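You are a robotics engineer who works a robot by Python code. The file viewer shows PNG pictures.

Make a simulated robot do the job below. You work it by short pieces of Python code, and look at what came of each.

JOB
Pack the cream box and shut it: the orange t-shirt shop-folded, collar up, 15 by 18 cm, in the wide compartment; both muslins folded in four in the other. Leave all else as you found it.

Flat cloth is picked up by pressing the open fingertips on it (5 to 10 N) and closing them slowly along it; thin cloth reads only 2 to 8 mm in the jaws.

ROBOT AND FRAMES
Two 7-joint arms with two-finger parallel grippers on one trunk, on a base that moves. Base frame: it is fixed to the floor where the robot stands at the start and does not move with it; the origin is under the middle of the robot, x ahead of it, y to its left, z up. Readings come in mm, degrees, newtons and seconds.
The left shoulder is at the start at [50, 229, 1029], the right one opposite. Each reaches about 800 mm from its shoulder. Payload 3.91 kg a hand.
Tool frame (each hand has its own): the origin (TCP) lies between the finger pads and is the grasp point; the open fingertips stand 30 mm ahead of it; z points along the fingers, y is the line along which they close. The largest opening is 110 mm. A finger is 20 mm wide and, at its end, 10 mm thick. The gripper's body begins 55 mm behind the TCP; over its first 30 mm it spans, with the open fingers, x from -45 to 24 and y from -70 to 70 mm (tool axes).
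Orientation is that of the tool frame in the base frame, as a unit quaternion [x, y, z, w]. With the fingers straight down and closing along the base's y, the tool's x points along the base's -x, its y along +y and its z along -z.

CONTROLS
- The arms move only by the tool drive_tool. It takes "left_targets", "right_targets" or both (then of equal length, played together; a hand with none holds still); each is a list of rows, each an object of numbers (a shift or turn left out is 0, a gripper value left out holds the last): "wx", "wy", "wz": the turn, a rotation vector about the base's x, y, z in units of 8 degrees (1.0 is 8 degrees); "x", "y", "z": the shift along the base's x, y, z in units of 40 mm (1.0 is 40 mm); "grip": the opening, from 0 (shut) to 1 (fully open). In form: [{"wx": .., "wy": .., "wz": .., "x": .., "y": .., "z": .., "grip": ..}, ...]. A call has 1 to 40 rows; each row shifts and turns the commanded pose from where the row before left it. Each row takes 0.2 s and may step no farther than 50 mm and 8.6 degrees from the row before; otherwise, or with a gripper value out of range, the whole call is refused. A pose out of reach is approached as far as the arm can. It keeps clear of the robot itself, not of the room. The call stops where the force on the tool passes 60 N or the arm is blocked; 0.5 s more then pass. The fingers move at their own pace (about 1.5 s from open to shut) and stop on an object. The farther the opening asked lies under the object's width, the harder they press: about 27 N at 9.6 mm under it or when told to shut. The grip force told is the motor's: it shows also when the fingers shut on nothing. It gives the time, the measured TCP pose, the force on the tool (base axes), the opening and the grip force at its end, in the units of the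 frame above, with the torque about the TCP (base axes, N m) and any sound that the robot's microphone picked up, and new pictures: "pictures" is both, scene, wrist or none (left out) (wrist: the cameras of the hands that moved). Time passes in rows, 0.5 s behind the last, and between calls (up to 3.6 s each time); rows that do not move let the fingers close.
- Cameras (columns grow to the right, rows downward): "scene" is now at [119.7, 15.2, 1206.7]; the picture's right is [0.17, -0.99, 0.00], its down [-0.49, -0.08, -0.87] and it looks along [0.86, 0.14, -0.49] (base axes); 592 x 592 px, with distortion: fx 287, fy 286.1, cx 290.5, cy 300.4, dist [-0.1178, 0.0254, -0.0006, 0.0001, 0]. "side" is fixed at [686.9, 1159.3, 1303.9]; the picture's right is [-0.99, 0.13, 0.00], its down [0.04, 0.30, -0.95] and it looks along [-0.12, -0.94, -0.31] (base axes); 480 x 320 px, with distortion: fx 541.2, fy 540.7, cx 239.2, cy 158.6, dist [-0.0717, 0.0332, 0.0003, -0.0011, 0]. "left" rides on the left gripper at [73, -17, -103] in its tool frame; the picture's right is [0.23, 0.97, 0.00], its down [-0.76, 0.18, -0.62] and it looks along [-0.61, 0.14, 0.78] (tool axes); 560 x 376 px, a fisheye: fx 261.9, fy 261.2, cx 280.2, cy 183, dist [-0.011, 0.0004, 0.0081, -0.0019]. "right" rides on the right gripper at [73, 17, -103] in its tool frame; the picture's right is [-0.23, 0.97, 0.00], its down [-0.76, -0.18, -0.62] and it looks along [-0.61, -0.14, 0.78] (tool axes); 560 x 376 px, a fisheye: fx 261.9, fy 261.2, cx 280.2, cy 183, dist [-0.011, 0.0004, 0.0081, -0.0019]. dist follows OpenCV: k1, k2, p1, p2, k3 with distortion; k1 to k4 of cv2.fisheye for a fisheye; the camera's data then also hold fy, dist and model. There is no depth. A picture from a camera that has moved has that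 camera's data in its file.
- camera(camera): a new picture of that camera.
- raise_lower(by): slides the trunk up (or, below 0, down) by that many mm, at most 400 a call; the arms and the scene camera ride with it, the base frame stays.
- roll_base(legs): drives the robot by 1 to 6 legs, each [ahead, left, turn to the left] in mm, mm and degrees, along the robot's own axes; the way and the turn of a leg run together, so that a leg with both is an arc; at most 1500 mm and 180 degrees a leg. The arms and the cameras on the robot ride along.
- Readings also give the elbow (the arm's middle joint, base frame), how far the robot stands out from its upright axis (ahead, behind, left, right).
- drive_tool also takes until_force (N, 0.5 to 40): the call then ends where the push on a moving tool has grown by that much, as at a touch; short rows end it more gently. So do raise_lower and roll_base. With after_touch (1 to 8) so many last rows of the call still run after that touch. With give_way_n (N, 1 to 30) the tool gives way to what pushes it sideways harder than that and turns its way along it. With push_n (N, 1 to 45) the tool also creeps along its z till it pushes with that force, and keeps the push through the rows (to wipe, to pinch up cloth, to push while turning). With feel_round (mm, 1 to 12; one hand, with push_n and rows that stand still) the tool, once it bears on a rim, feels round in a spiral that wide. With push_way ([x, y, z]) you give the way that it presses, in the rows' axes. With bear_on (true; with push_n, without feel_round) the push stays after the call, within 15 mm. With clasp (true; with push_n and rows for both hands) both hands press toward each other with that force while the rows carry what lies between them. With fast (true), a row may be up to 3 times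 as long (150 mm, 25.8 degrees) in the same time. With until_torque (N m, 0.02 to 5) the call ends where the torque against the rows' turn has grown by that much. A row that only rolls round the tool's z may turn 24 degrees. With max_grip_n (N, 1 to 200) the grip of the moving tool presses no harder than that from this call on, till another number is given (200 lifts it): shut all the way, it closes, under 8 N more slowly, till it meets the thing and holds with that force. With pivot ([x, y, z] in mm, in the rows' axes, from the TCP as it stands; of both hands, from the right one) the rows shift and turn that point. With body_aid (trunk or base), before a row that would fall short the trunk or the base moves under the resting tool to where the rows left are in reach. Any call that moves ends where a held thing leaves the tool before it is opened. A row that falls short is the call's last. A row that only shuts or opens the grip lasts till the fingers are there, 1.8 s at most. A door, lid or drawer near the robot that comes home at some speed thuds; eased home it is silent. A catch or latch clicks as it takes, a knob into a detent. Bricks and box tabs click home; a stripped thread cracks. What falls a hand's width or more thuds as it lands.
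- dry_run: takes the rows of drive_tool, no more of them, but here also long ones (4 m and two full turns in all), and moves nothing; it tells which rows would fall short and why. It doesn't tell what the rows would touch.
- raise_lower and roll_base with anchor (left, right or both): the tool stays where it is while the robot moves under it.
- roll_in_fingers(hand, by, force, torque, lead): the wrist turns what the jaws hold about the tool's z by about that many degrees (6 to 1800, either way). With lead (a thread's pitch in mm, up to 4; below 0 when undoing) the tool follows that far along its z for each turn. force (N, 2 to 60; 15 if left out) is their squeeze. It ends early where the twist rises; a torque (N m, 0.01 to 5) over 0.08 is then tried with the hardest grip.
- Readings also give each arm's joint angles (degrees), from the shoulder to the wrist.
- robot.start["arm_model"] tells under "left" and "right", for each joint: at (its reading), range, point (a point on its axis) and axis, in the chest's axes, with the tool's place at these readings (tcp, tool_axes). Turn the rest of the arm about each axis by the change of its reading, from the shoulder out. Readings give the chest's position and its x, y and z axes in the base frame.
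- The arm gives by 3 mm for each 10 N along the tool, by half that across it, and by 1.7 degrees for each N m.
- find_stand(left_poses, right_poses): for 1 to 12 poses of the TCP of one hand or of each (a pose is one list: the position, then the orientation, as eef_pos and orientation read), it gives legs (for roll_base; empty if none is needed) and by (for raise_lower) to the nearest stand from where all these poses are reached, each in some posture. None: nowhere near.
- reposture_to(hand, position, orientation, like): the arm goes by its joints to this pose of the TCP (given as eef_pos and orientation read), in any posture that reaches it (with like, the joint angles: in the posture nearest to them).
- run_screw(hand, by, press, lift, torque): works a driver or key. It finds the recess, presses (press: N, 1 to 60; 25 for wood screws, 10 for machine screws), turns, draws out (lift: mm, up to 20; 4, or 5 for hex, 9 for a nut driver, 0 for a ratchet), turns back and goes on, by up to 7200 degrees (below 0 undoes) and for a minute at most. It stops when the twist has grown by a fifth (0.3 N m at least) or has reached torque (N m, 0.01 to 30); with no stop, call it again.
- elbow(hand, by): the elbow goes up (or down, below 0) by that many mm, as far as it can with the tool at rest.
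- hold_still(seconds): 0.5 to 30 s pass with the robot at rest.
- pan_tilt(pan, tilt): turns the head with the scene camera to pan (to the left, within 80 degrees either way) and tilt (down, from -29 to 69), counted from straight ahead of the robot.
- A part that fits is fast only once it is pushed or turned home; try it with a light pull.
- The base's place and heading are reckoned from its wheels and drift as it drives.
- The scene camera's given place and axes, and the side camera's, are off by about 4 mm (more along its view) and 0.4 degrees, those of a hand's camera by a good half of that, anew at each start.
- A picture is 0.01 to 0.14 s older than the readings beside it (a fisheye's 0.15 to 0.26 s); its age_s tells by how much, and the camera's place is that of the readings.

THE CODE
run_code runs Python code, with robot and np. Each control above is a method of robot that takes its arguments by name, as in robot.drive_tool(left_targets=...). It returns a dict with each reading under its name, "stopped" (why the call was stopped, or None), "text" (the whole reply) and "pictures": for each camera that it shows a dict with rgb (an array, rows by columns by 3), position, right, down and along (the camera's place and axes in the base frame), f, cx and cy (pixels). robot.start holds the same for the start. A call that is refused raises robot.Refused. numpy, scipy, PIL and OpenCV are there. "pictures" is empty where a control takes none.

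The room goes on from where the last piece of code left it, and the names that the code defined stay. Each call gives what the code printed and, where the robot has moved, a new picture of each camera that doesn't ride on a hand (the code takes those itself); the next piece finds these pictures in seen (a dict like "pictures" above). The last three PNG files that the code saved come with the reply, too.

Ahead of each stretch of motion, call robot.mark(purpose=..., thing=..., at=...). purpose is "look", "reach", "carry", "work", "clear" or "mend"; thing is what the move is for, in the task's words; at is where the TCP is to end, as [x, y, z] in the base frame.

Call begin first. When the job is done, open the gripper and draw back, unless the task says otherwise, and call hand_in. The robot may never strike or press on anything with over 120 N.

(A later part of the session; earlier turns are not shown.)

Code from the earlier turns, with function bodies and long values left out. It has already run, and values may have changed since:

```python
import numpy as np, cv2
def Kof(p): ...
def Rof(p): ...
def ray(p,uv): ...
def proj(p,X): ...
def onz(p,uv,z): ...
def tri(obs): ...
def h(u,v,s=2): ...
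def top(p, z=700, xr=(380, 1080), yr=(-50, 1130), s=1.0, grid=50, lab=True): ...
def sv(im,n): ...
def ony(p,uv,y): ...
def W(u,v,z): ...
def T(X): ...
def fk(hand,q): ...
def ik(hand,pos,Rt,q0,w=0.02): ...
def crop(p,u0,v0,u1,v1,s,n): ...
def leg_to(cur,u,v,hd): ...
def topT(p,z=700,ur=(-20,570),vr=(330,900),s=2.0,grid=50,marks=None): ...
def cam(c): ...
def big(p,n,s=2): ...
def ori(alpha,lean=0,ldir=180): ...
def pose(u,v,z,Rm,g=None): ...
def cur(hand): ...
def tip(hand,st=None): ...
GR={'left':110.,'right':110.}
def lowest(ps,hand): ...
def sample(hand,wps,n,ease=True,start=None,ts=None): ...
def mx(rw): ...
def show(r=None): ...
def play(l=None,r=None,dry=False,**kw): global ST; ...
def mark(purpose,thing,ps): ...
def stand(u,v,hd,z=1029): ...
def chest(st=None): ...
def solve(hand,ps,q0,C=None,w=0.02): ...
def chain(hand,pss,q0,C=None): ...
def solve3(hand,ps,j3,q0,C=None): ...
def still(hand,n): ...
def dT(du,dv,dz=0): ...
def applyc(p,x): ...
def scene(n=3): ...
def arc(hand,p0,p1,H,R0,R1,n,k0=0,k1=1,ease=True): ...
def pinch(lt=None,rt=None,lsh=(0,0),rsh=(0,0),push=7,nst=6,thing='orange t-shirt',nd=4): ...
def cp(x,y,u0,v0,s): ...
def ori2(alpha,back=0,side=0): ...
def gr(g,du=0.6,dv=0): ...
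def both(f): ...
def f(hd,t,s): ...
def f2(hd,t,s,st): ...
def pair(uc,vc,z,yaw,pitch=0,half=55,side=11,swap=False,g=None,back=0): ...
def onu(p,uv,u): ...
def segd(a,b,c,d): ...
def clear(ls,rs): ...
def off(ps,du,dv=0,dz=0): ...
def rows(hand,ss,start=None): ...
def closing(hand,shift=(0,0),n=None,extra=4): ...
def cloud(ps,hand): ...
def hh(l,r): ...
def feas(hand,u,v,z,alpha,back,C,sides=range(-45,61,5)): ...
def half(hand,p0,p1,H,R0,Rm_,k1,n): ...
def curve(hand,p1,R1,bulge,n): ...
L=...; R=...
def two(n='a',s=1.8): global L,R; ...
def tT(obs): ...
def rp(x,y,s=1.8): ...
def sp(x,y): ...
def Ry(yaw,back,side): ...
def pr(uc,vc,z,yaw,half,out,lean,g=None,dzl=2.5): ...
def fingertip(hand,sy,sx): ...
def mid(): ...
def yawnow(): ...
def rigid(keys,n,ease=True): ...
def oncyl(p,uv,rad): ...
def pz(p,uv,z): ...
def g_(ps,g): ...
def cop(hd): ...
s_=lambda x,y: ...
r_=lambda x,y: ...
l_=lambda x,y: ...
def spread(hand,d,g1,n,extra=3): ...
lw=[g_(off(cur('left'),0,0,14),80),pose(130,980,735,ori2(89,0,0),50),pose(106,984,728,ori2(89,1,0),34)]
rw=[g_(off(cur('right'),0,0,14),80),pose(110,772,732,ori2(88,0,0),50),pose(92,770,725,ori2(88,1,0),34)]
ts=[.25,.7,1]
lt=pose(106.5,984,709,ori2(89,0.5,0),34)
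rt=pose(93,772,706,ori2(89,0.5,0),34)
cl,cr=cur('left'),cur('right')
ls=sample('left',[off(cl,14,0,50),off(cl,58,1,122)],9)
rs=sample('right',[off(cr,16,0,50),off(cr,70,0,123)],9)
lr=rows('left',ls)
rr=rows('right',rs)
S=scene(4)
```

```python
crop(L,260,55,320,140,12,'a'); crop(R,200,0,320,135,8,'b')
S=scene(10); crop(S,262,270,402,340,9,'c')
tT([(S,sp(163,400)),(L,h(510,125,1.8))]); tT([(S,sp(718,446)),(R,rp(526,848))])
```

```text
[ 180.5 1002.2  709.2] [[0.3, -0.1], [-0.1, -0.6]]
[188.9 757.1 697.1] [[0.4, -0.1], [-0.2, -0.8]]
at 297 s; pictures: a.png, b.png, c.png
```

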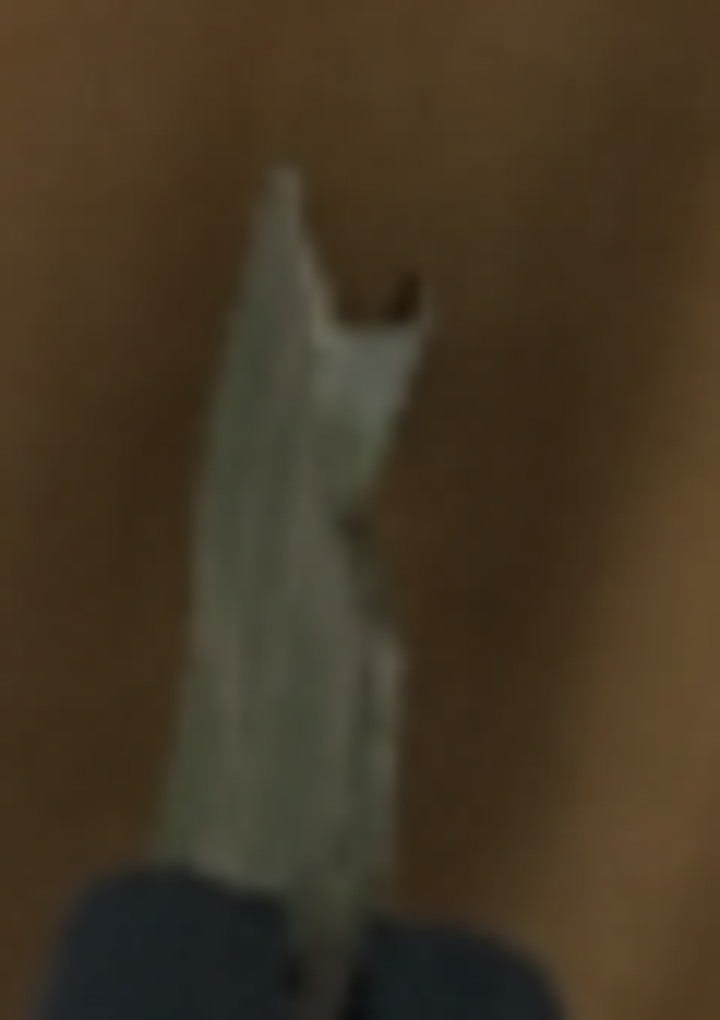

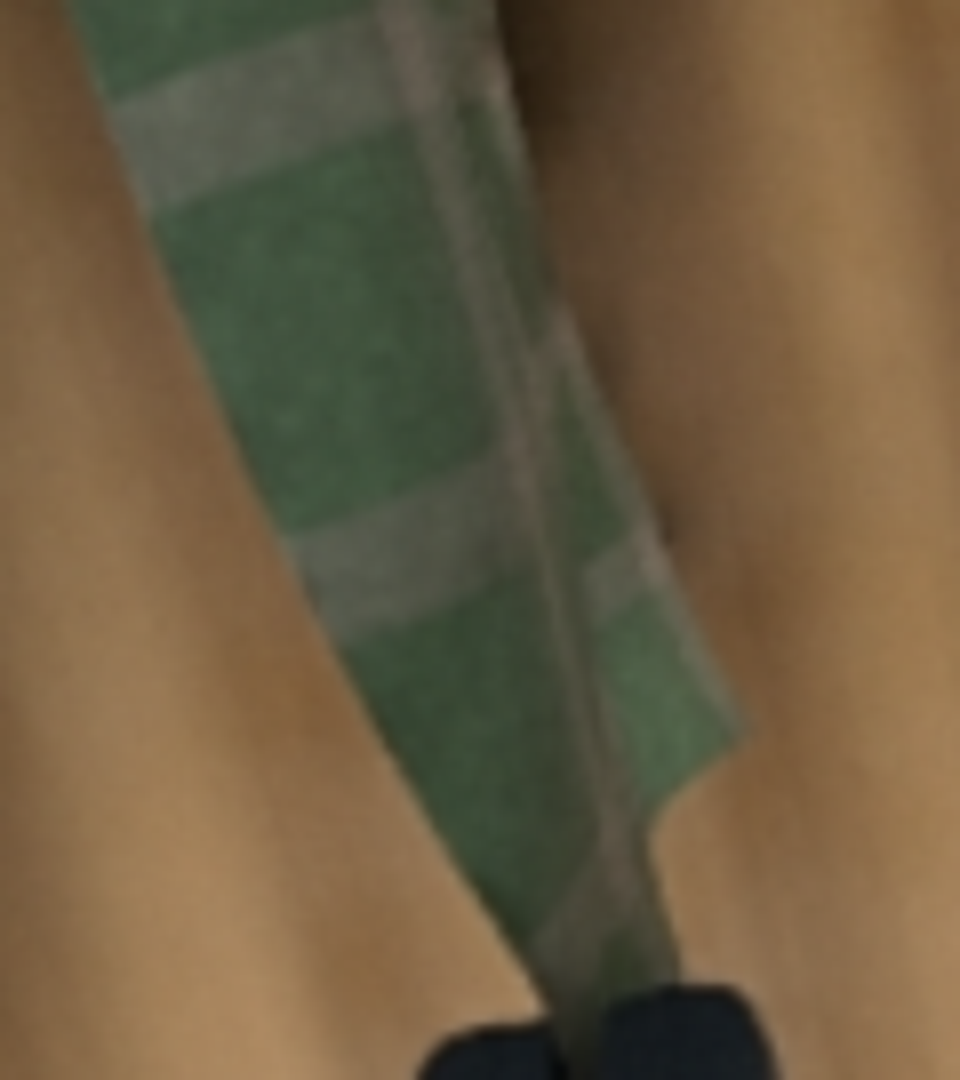

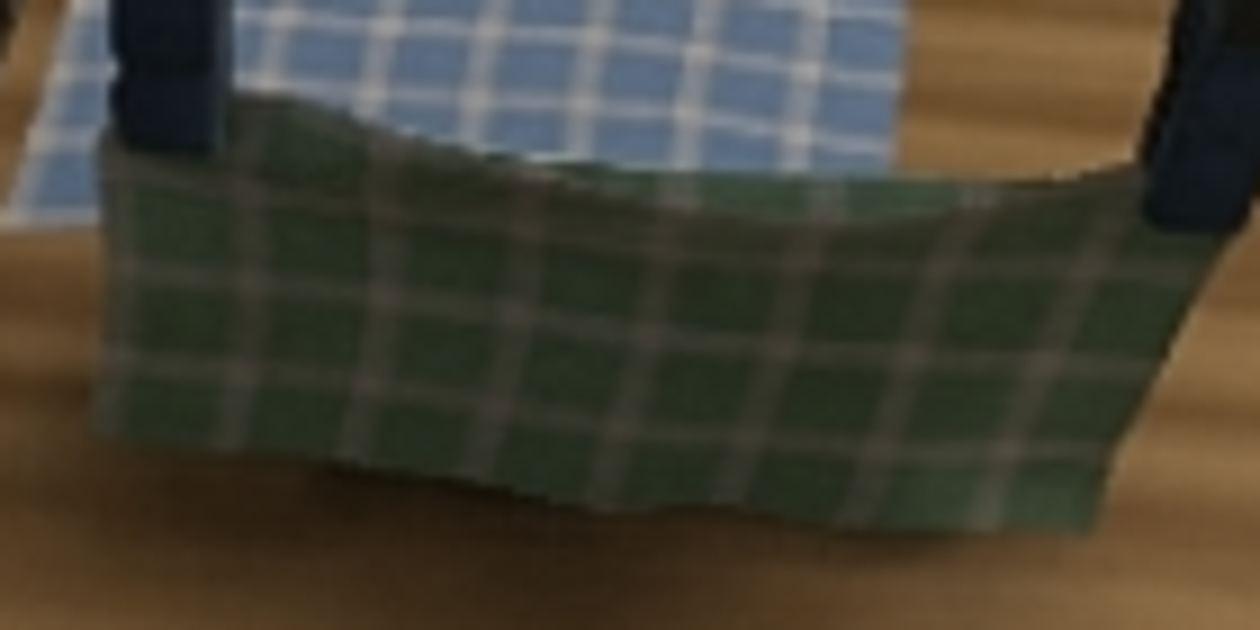

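```python
def both(keys,n,vl,vr,al=89,ar=89,dzl=3,dul=2,**k):
    lw=[pose(u+dul,vl,z+dzl,ori2(al,b,0)) for u,z,b in keys]; rw=[pose(u,vr,z,ori2(ar,b,0)) for u,z,b in keys]
    return sample('left',lw,n,**k),sample('right',rw,n,**k)
ls,rs=both([(130,842,0),(72,838,0),(72,818,-3),(108,778,-12),(150,738,-22),(181,711,-28)],22,985,772,ts=[.13,.33,.46,.64,.82,1])
res=play(ls,rs,dry=True)
if 'every row' in res['text']:
    mark('mend','green muslin',rs[-1])
    play(ls,rs)
    two()
    S=scene(4); sv(topT(S,700,(-40,320),(700,1080),2.6,20),'b')
```

```text
{'left_targets': (np.float64(25.7), np.float64(3.7)), 'right_targets': (np.float64(25.7), np.float64(3.7))} lowest body [756, 753]
every row is in reach
{'left_targets': (np.float64(25.7), np.float64(3.7)), 'right_targets': (np.float64(25.7), np.float64(3.7))} lowest body [756, 753]
t 302.0 stopped None []
left tip [182.3 985.3 714.3] F [0.0, -0.3, 0.1] w 1.9 gf 27.1 q [79.0, 0.4, -93.6, 30.6, 102.0, -102.9, -60.2] elb [  23. 1119.  968.]
right tip [180.9 771.9 711. ] F [0.4, -0.2, 0.1] w 1.9 gf 26.9 q [80.3, 10.8, -97.5, 40.7, -74.9, 101.1, -58.2] elb [ 24. 640. 974.]
chest z 1028.5
wall s 6.9
at 302 s; pictures: scene, side, a.png, b.png
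```

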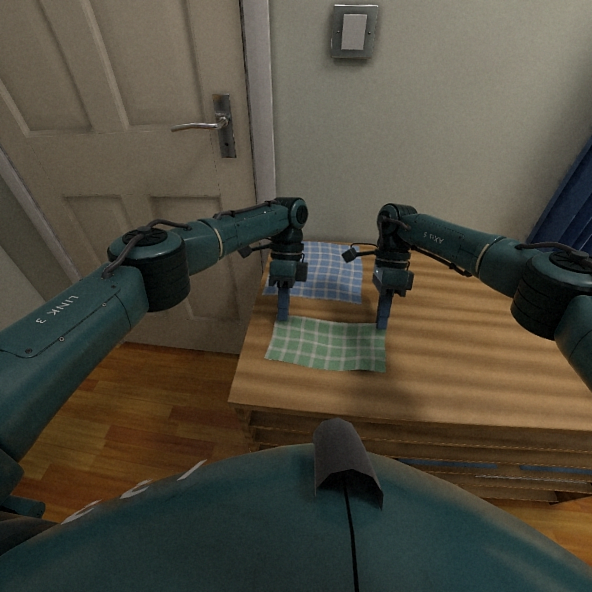

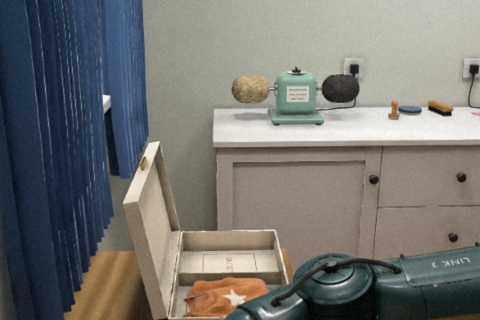

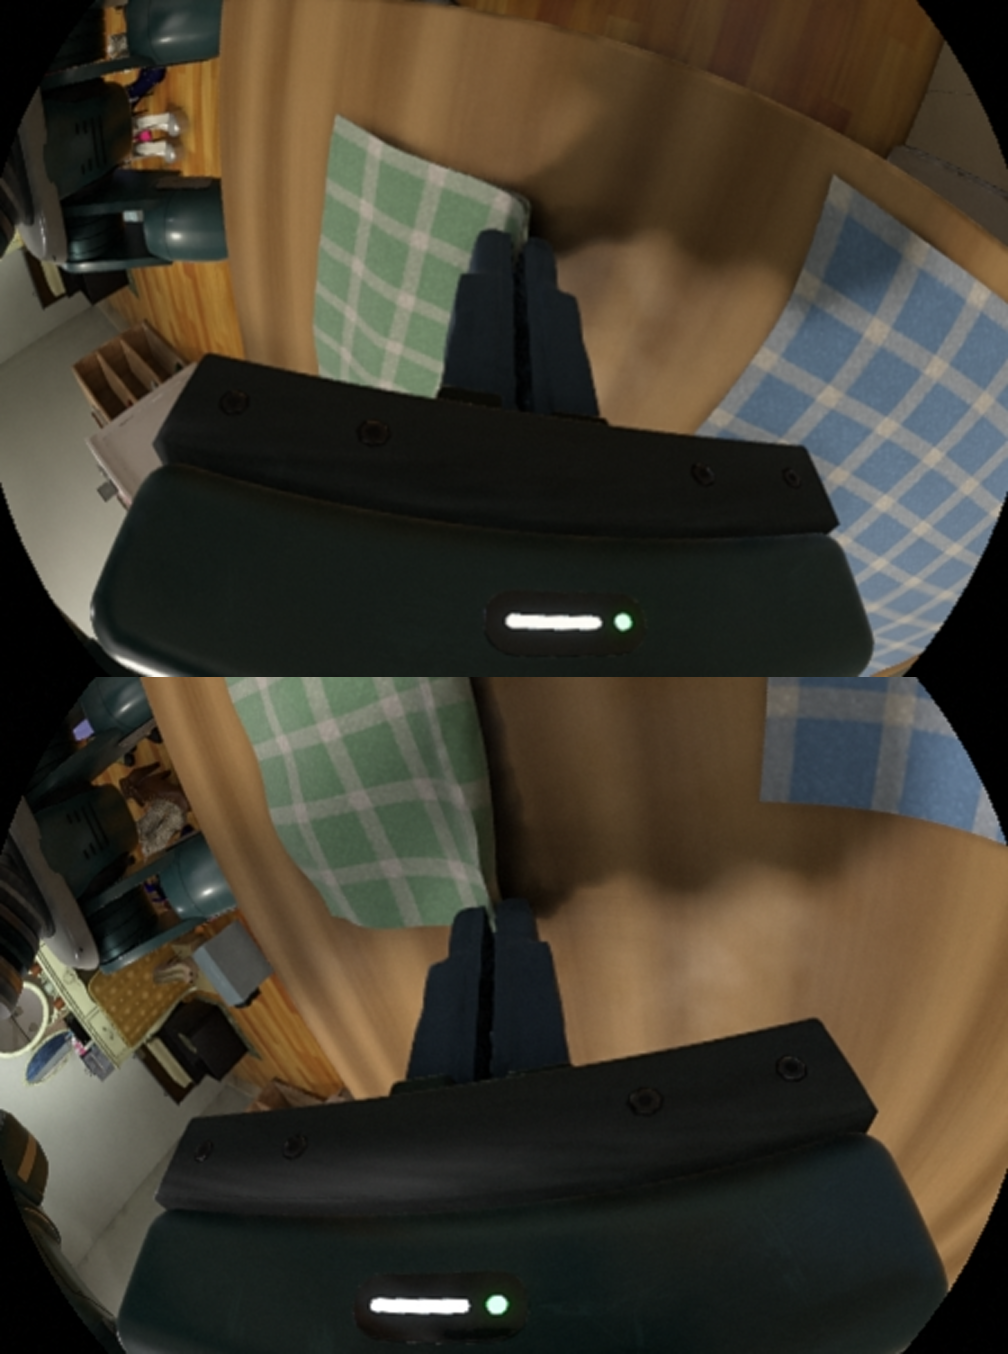

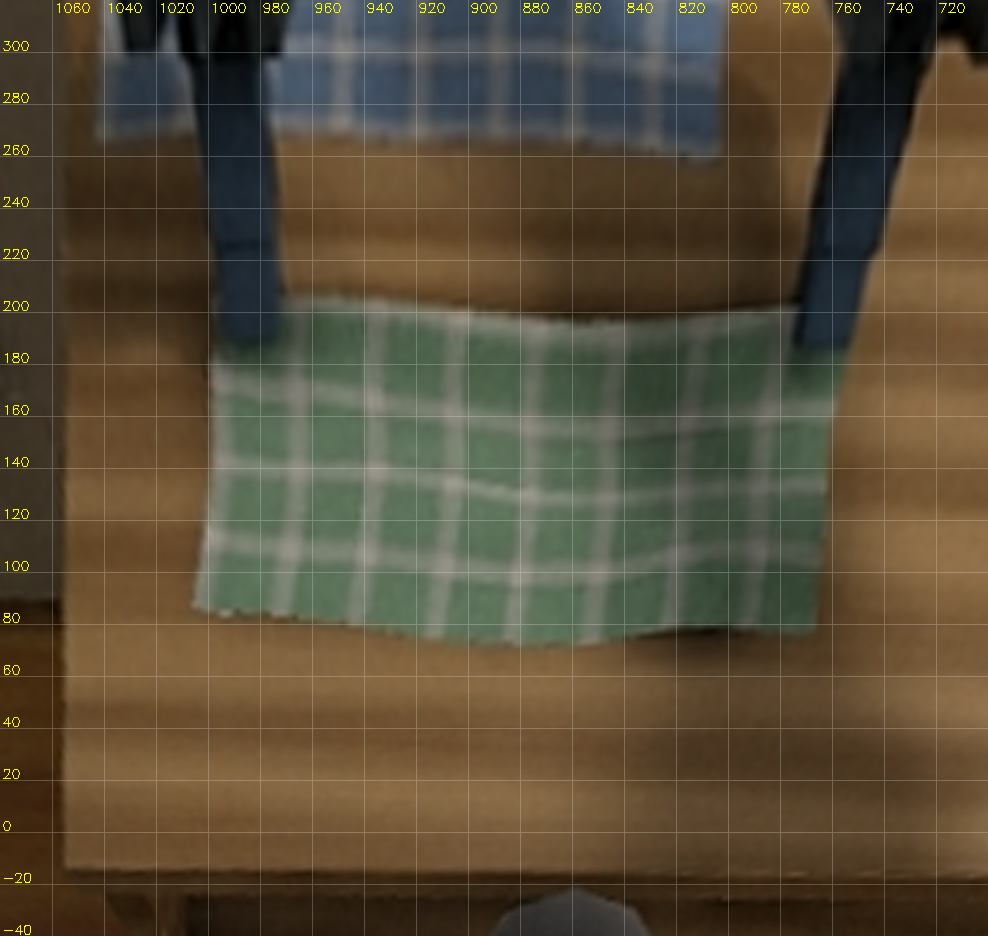

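```python
def avg(c,n=5):
    ps=[cam(c) for i in range(n)]; p=ps[0]; p['rgb']=np.mean([q['rgb'] for q in ps],axis=0).round().astype(np.uint8); return p
L=avg('left'); R=avg('right')
crop(L,160,50,310,230,6,'a'); crop(R,110,0,290,150,6,'b')
S=scene(10); crop(S,256,305,396,385,9,'c')
```

```text
at 302 s; pictures: a.png, b.png, c.png
```

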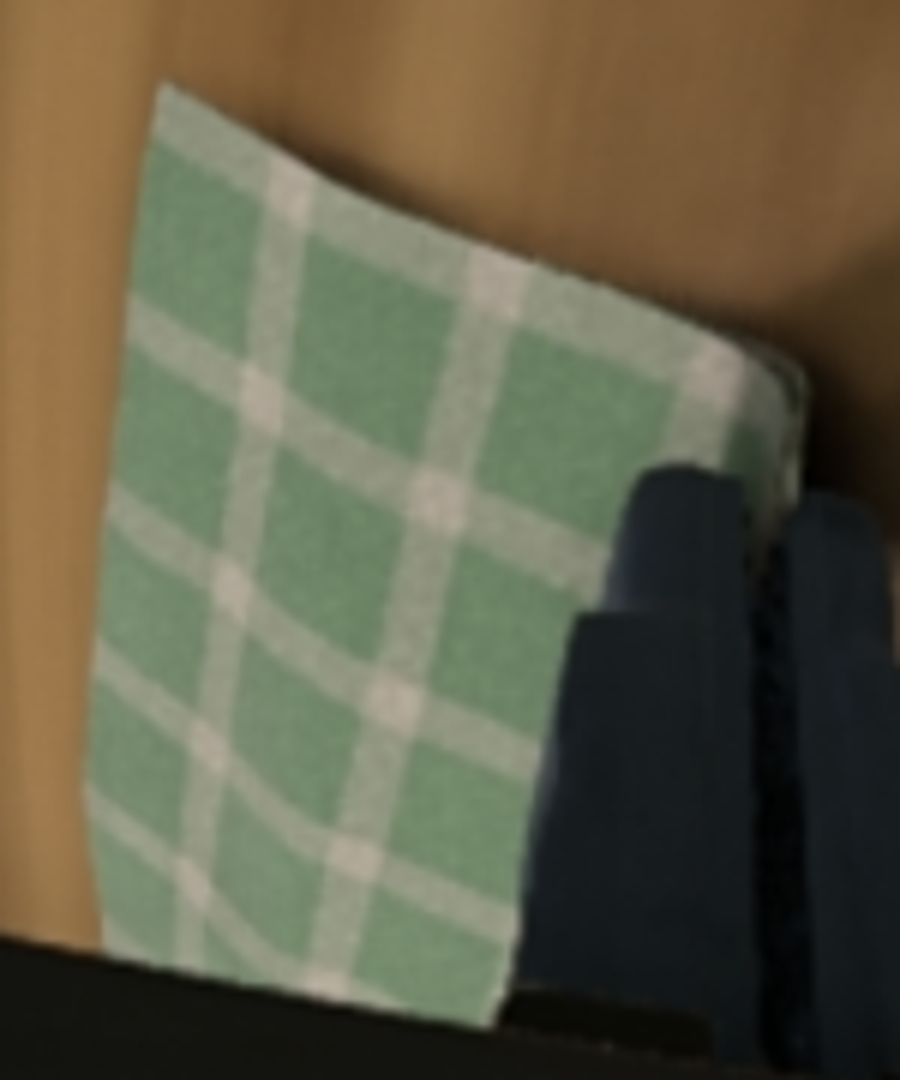

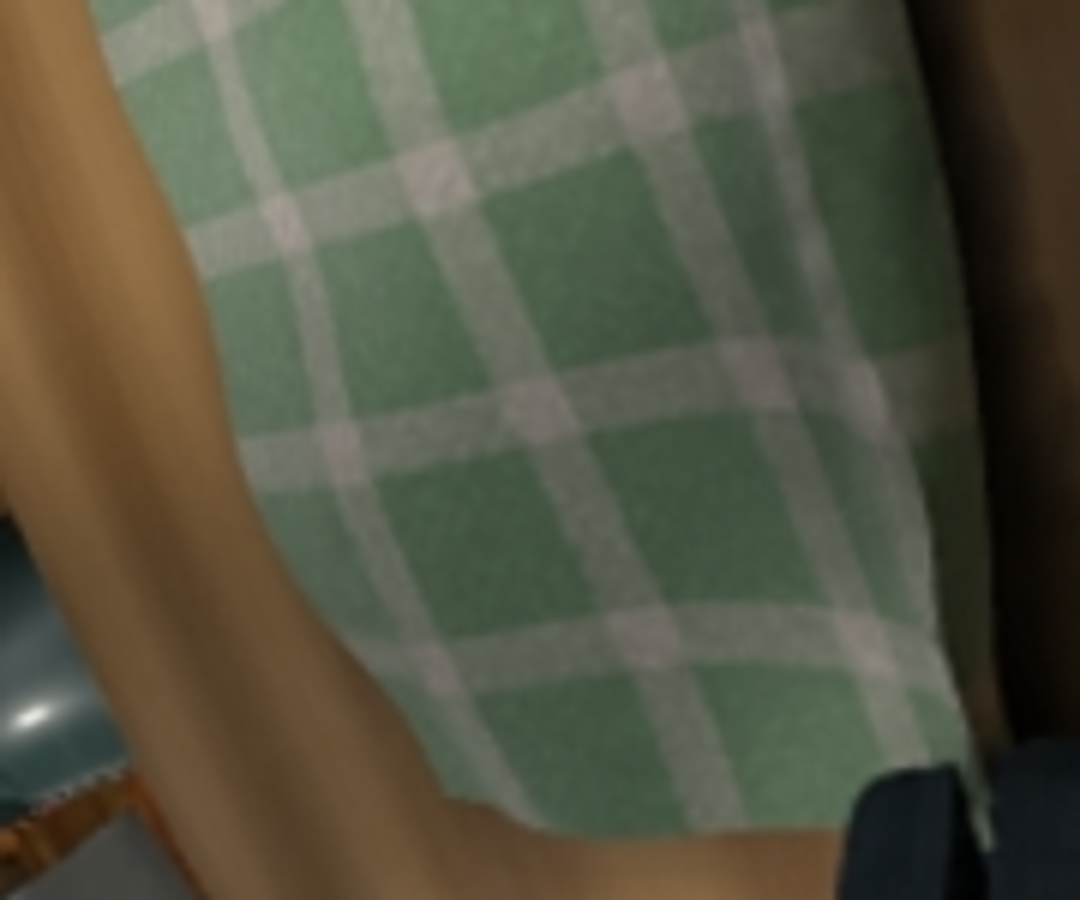

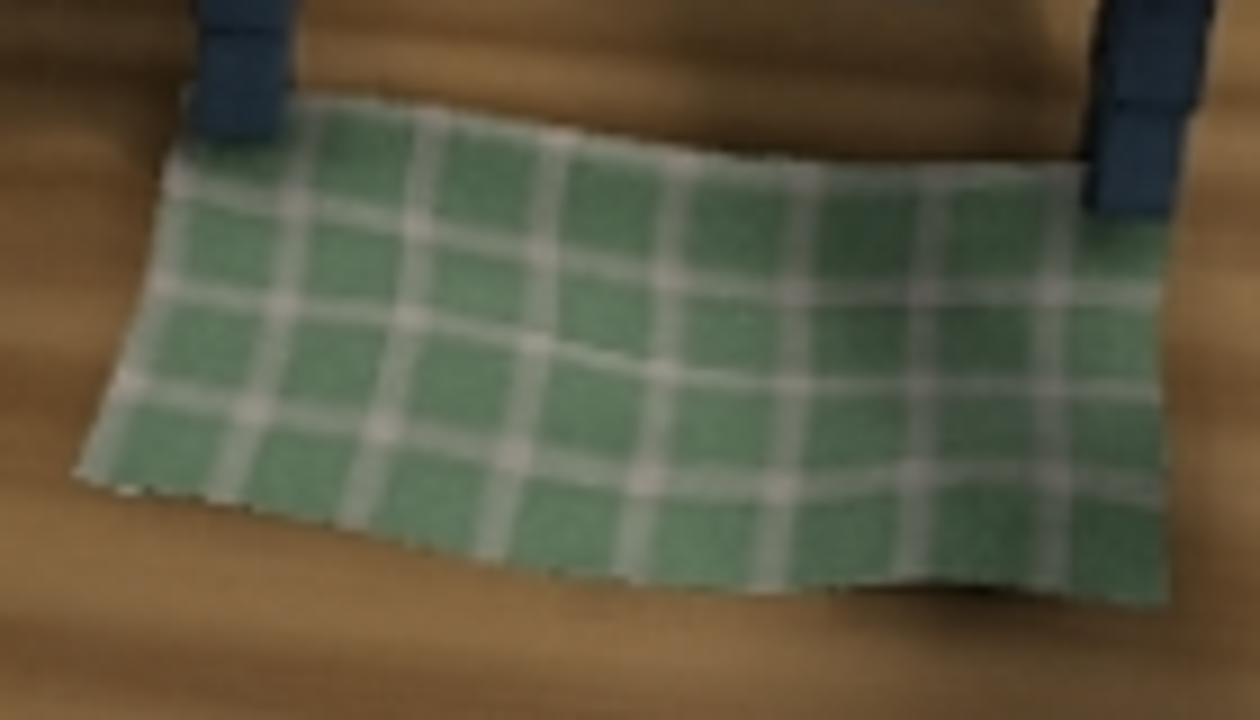

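```python
ls,rs=both([(205,718,-20),(232,716,-10)],9,985,772)
res=play(ls,rs,dry=True)
if 'every row' in res['text']:
    mark('mend','green muslin',rs[-1])
    play(ls,rs)
    two()
    S=scene(8); crop(S,256,290,396,370,9,'c')
```

```text
{'left_targets': (np.float64(7.5), np.float64(3.2)), 'right_targets': (np.float64(7.4), np.float64(3.2))} lowest body [758, 755]
every row is in reach
{'left_targets': (np.float64(7.5), np.float64(3.2)), 'right_targets': (np.float64(7.4), np.float64(3.2))} lowest body [758, 755]
t 304.2 stopped None []
left tip [234.6 984.8 718.9] F [0.1, 0.1, 0.1] w 1.9 gf 27.2 q [81.9, 6.3, -93.8, 43.7, 93.8, -88.7, -53.8] elb [  26. 1150.  983.]
right tip [231.9 771.6 716.1] F [-0.3, -0.2, -0.3] w 1.9 gf 26.8 q [83.6, 16.1, -98.0, 52.2, -82.9, 86.4, -53.4] elb [ 22. 612. 992.]
chest z 1028.5
wall s 3.0
at 304 s; pictures: scene, side, a.png, c.png
```

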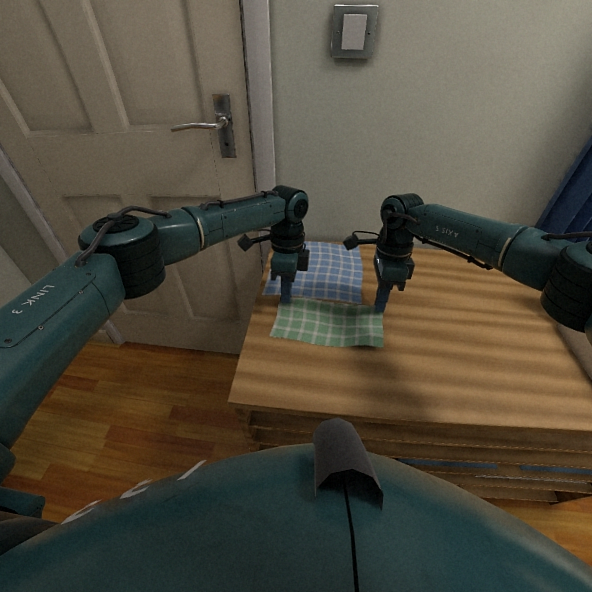

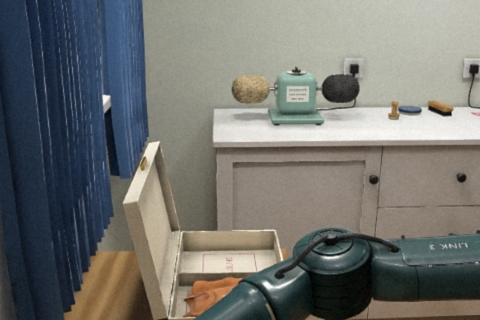

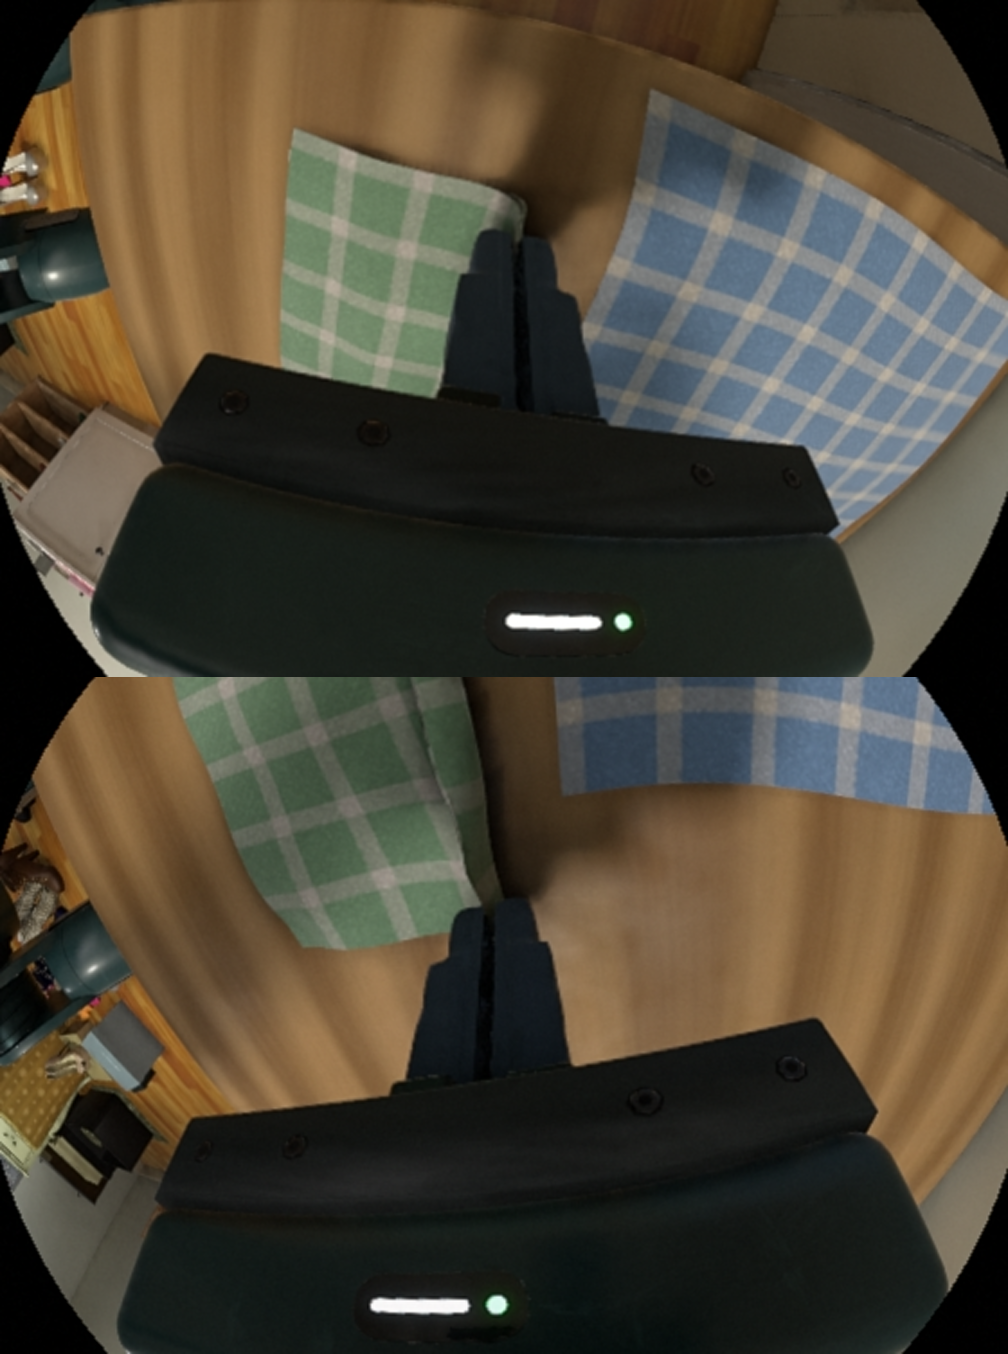

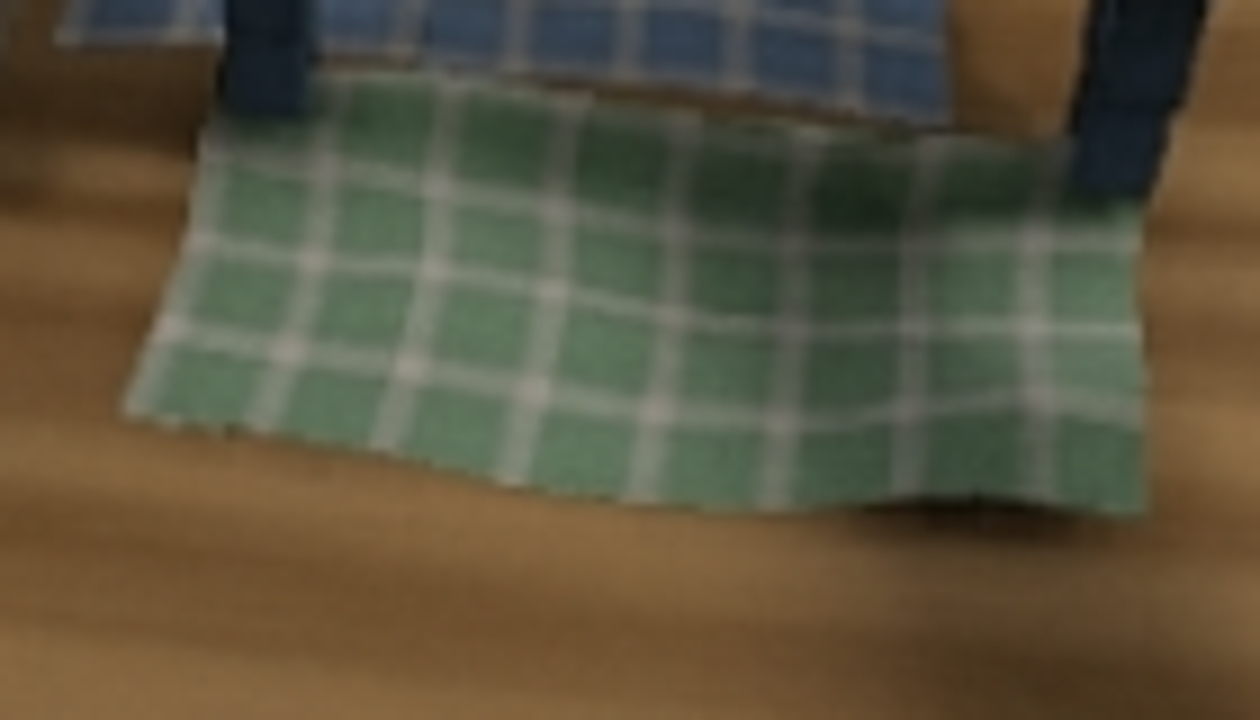

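```python
ls,rs=both([(215,770,-5),(198,842,0)],9,985,772)
mark('mend','green muslin',rs[-1])
play(ls,rs)
L=avg('left'); R=avg('right')
crop(L,250,55,330,140,10,'a'); crop(R,200,0,330,135,8,'b')
S=scene(8); crop(S,256,255,406,345,8,'c')
```

```text
{'left_targets': (np.float64(23.4), np.float64(1.8)), 'right_targets': (np.float64(23.3), np.float64(1.8))} lowest body [798, 795]
t 306.4 stopped None []
left tip [200.2 984.7 844.5] F [-0.1, -0.1, 0.3] w 1.9 gf 26.7 q [96.0, 19.3, -92.6, 75.5, 95.4, -91.3, -35.0] elb [  15. 1220. 1058.]
right tip [198.2 772.1 841.1] F [-0.3, 0.0, 0.0] w 1.9 gf 26.5 q [97.5, 28.6, -95.4, 81.1, -83.1, 89.6, -36.4] elb [   0.  547. 1063.]
chest z 1027.9
wall s 3.1
at 308 s; pictures: scene, side, a.png, b.png, c.png
```

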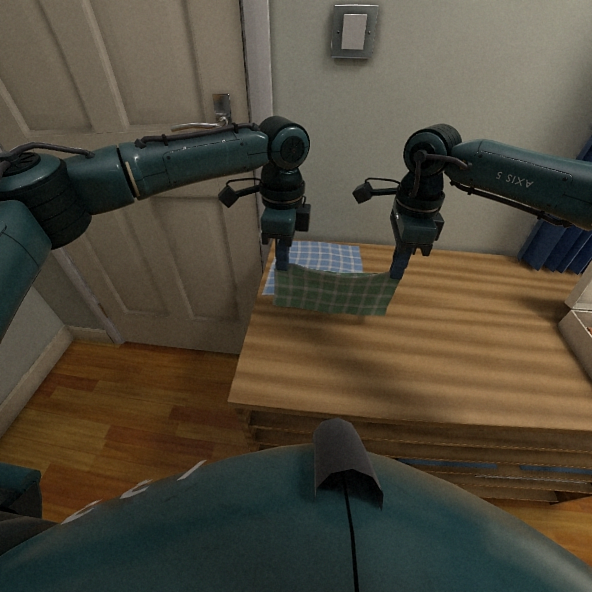

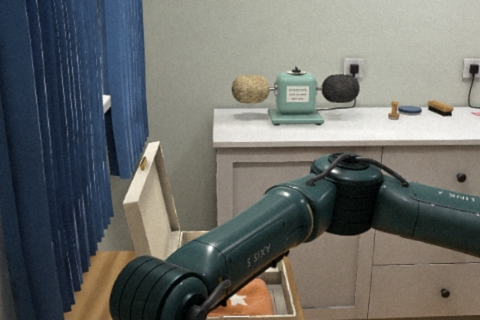

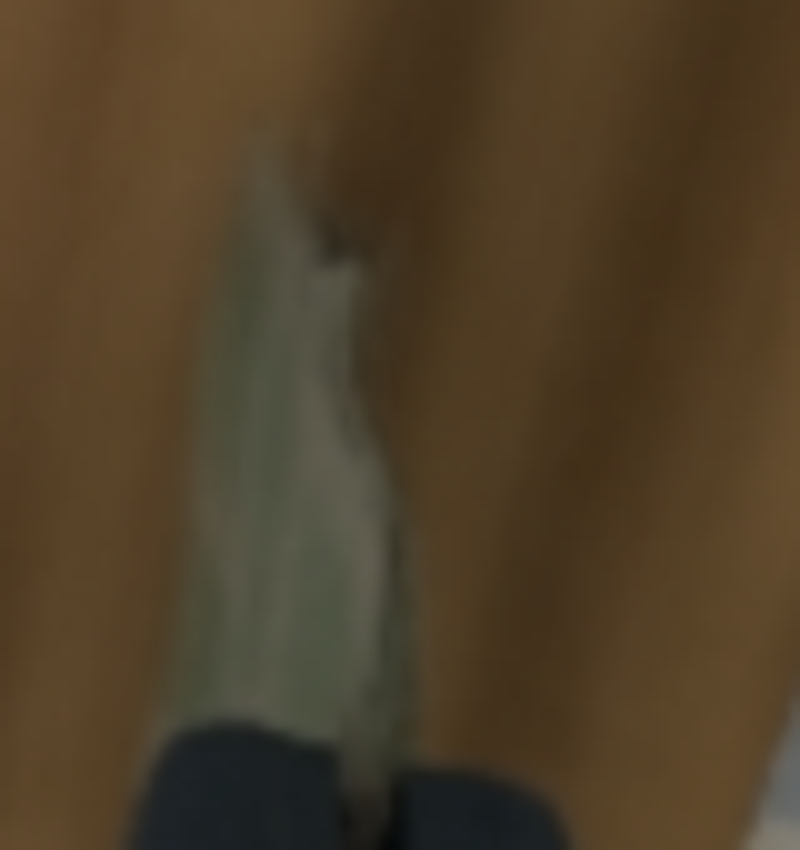

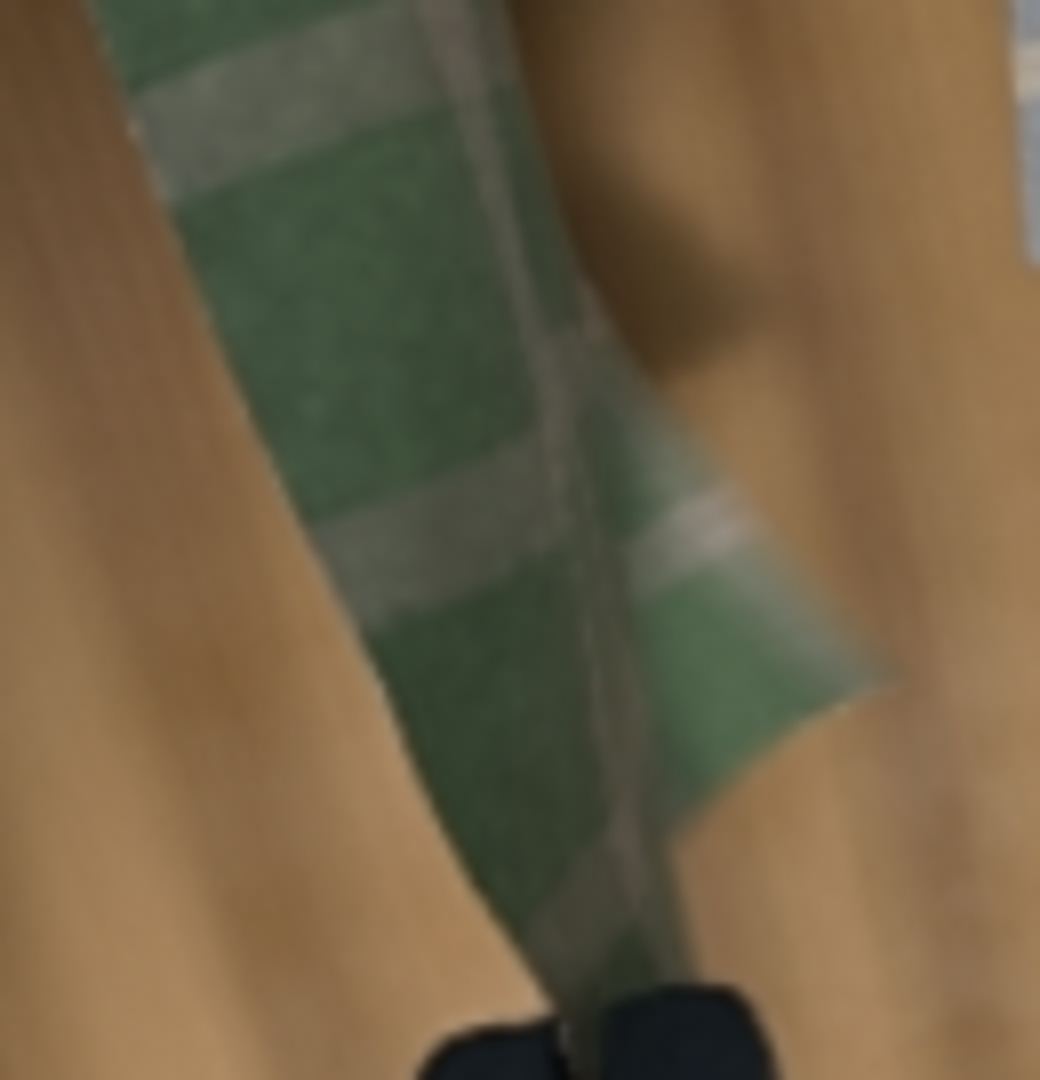

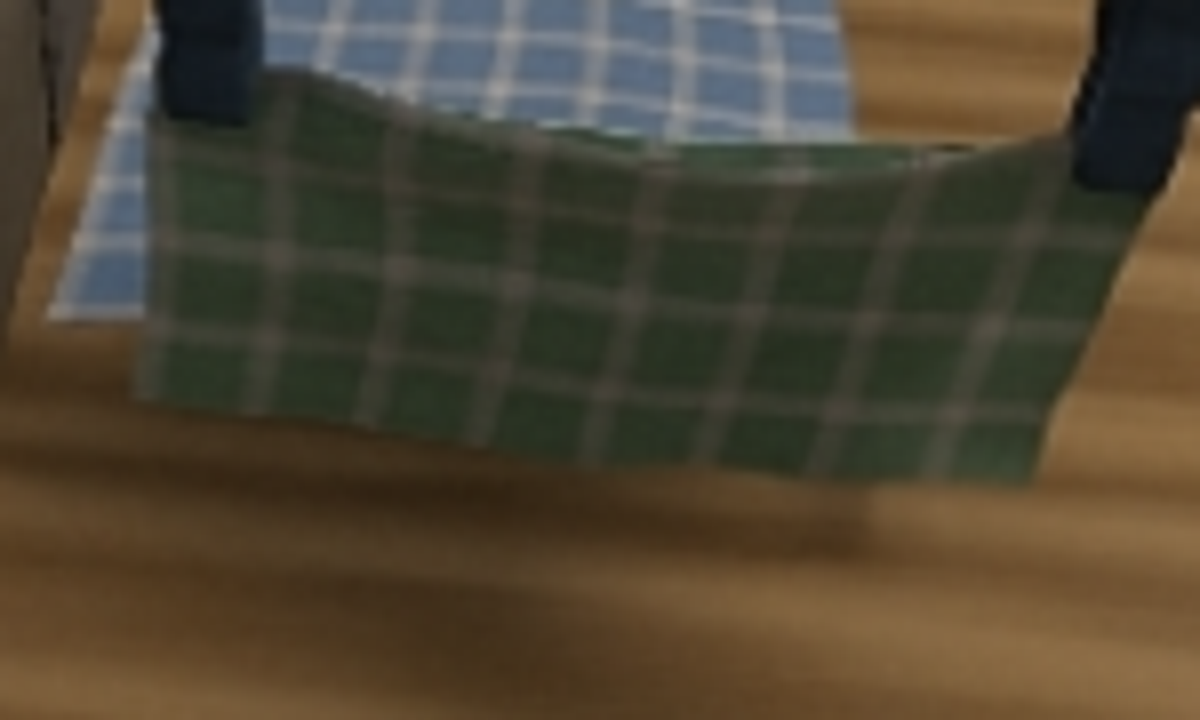

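```python
ls,rs=both([(185,824,2),(140,800,10),(98,756,22),(70,713,32)],15,985,772)
res=play(ls,rs,dry=True)
if 'every row' in res['text']:
    mark('mend','green muslin',rs[-1])
    play(ls,rs)
    two()
    S=scene(6); sv(topT(S,700,(-40,320),(700,1080),2.6,20),'b')
```

```text
{'left_targets': (np.float64(21.4), np.float64(3.8)), 'right_targets': (np.float64(21.3), np.float64(3.8))} lowest body [751, 748]
every row is in reach
{'left_targets': (np.float64(21.4), np.float64(3.8)), 'right_targets': (np.float64(21.3), np.float64(3.8))} lowest body [751, 748]
t 311.3 stopped None []
left tip [ 72.1 985.1 716.5] F [0.0, -0.1, 0.9] w 1.9 gf 27.0 q [83.5, 29.5, -111.0, 127.4, 38.7, -82.6, 16.7] elb [  -5. 1272.  989.]
right tip [ 69.6 772.  713.9] F [-0.3, 1.4, 1.0] w 1.9 gf 26.8 q [83.3, 41.8, -113.0, 132.7, -145.7, 79.0, 14.3] elb [-38. 485. 992.]
chest z 1027.8
wall s 4.7
at 311 s; pictures: scene, side, a.png, b.png
```

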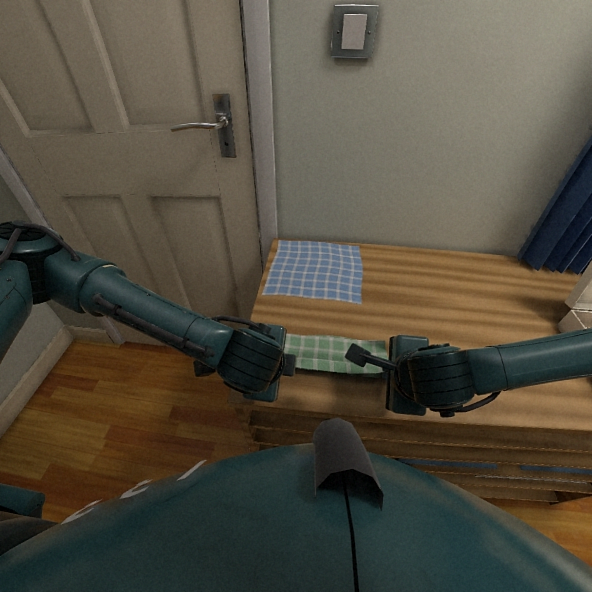

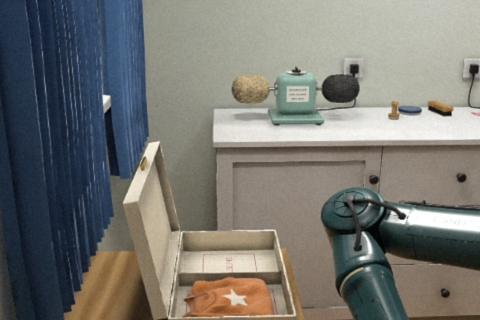

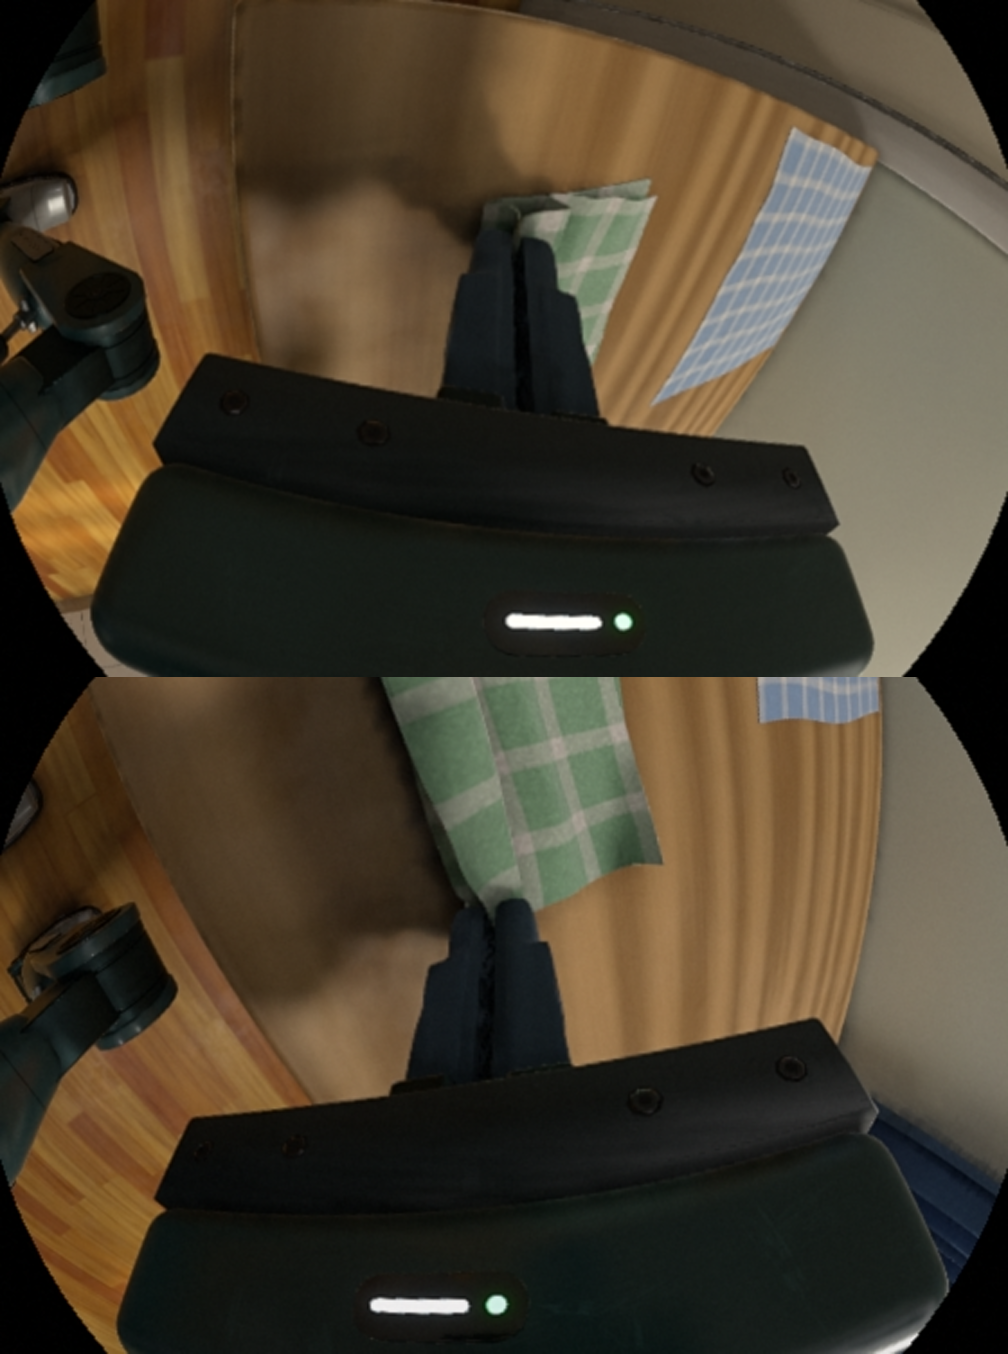

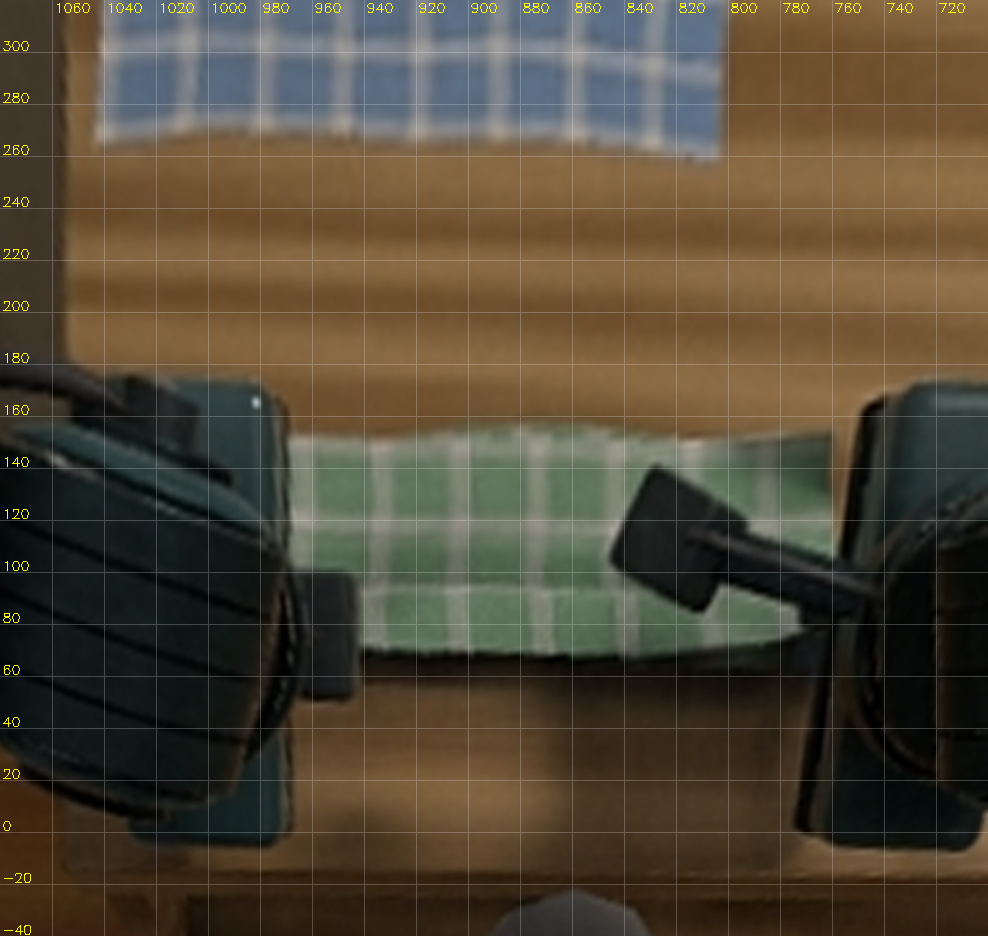

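```python
ls,rs=both([(52,726,27),(30,714,24)],7,985,772)
res=play(ls,rs,dry=True)
if 'every row' in res['text']:
    mark('mend','green muslin',rs[-1])
    play(ls,rs)
    two()
    S=scene(6); sv(topT(S,700,(-40,320),(700,1080),2.6,20),'b')
```

```text
{'left_targets': (np.float64(8.8), np.float64(1.9)), 'right_targets': (np.float64(8.9), np.float64(1.9))} lowest body [756, 752]
every row is in reach
{'left_targets': (np.float64(8.8), np.float64(1.9)), 'right_targets': (np.float64(8.9), np.float64(1.9))} lowest body [756, 752]
t 313.0 stopped None []
left tip [ 31.4 984.6 717. ] F [0.2, 0.3, 0.7] w 1.9 gf 27.1 q [84.0, 29.1, -109.5, 130.8, 47.3, -84.0, 17.6] elb [  -4. 1270.  992.]
right tip [ 30.5 771.9 713.5] F [-0.5, 0.7, 0.6] w 1.9 gf 26.9 q [83.6, 42.3, -111.4, 136.0, -136.7, 80.6, 13.5] elb [-40. 483. 994.]
chest z 1027.9
wall s 2.4
at 313 s; pictures: scene, side, a.png, b.png
```

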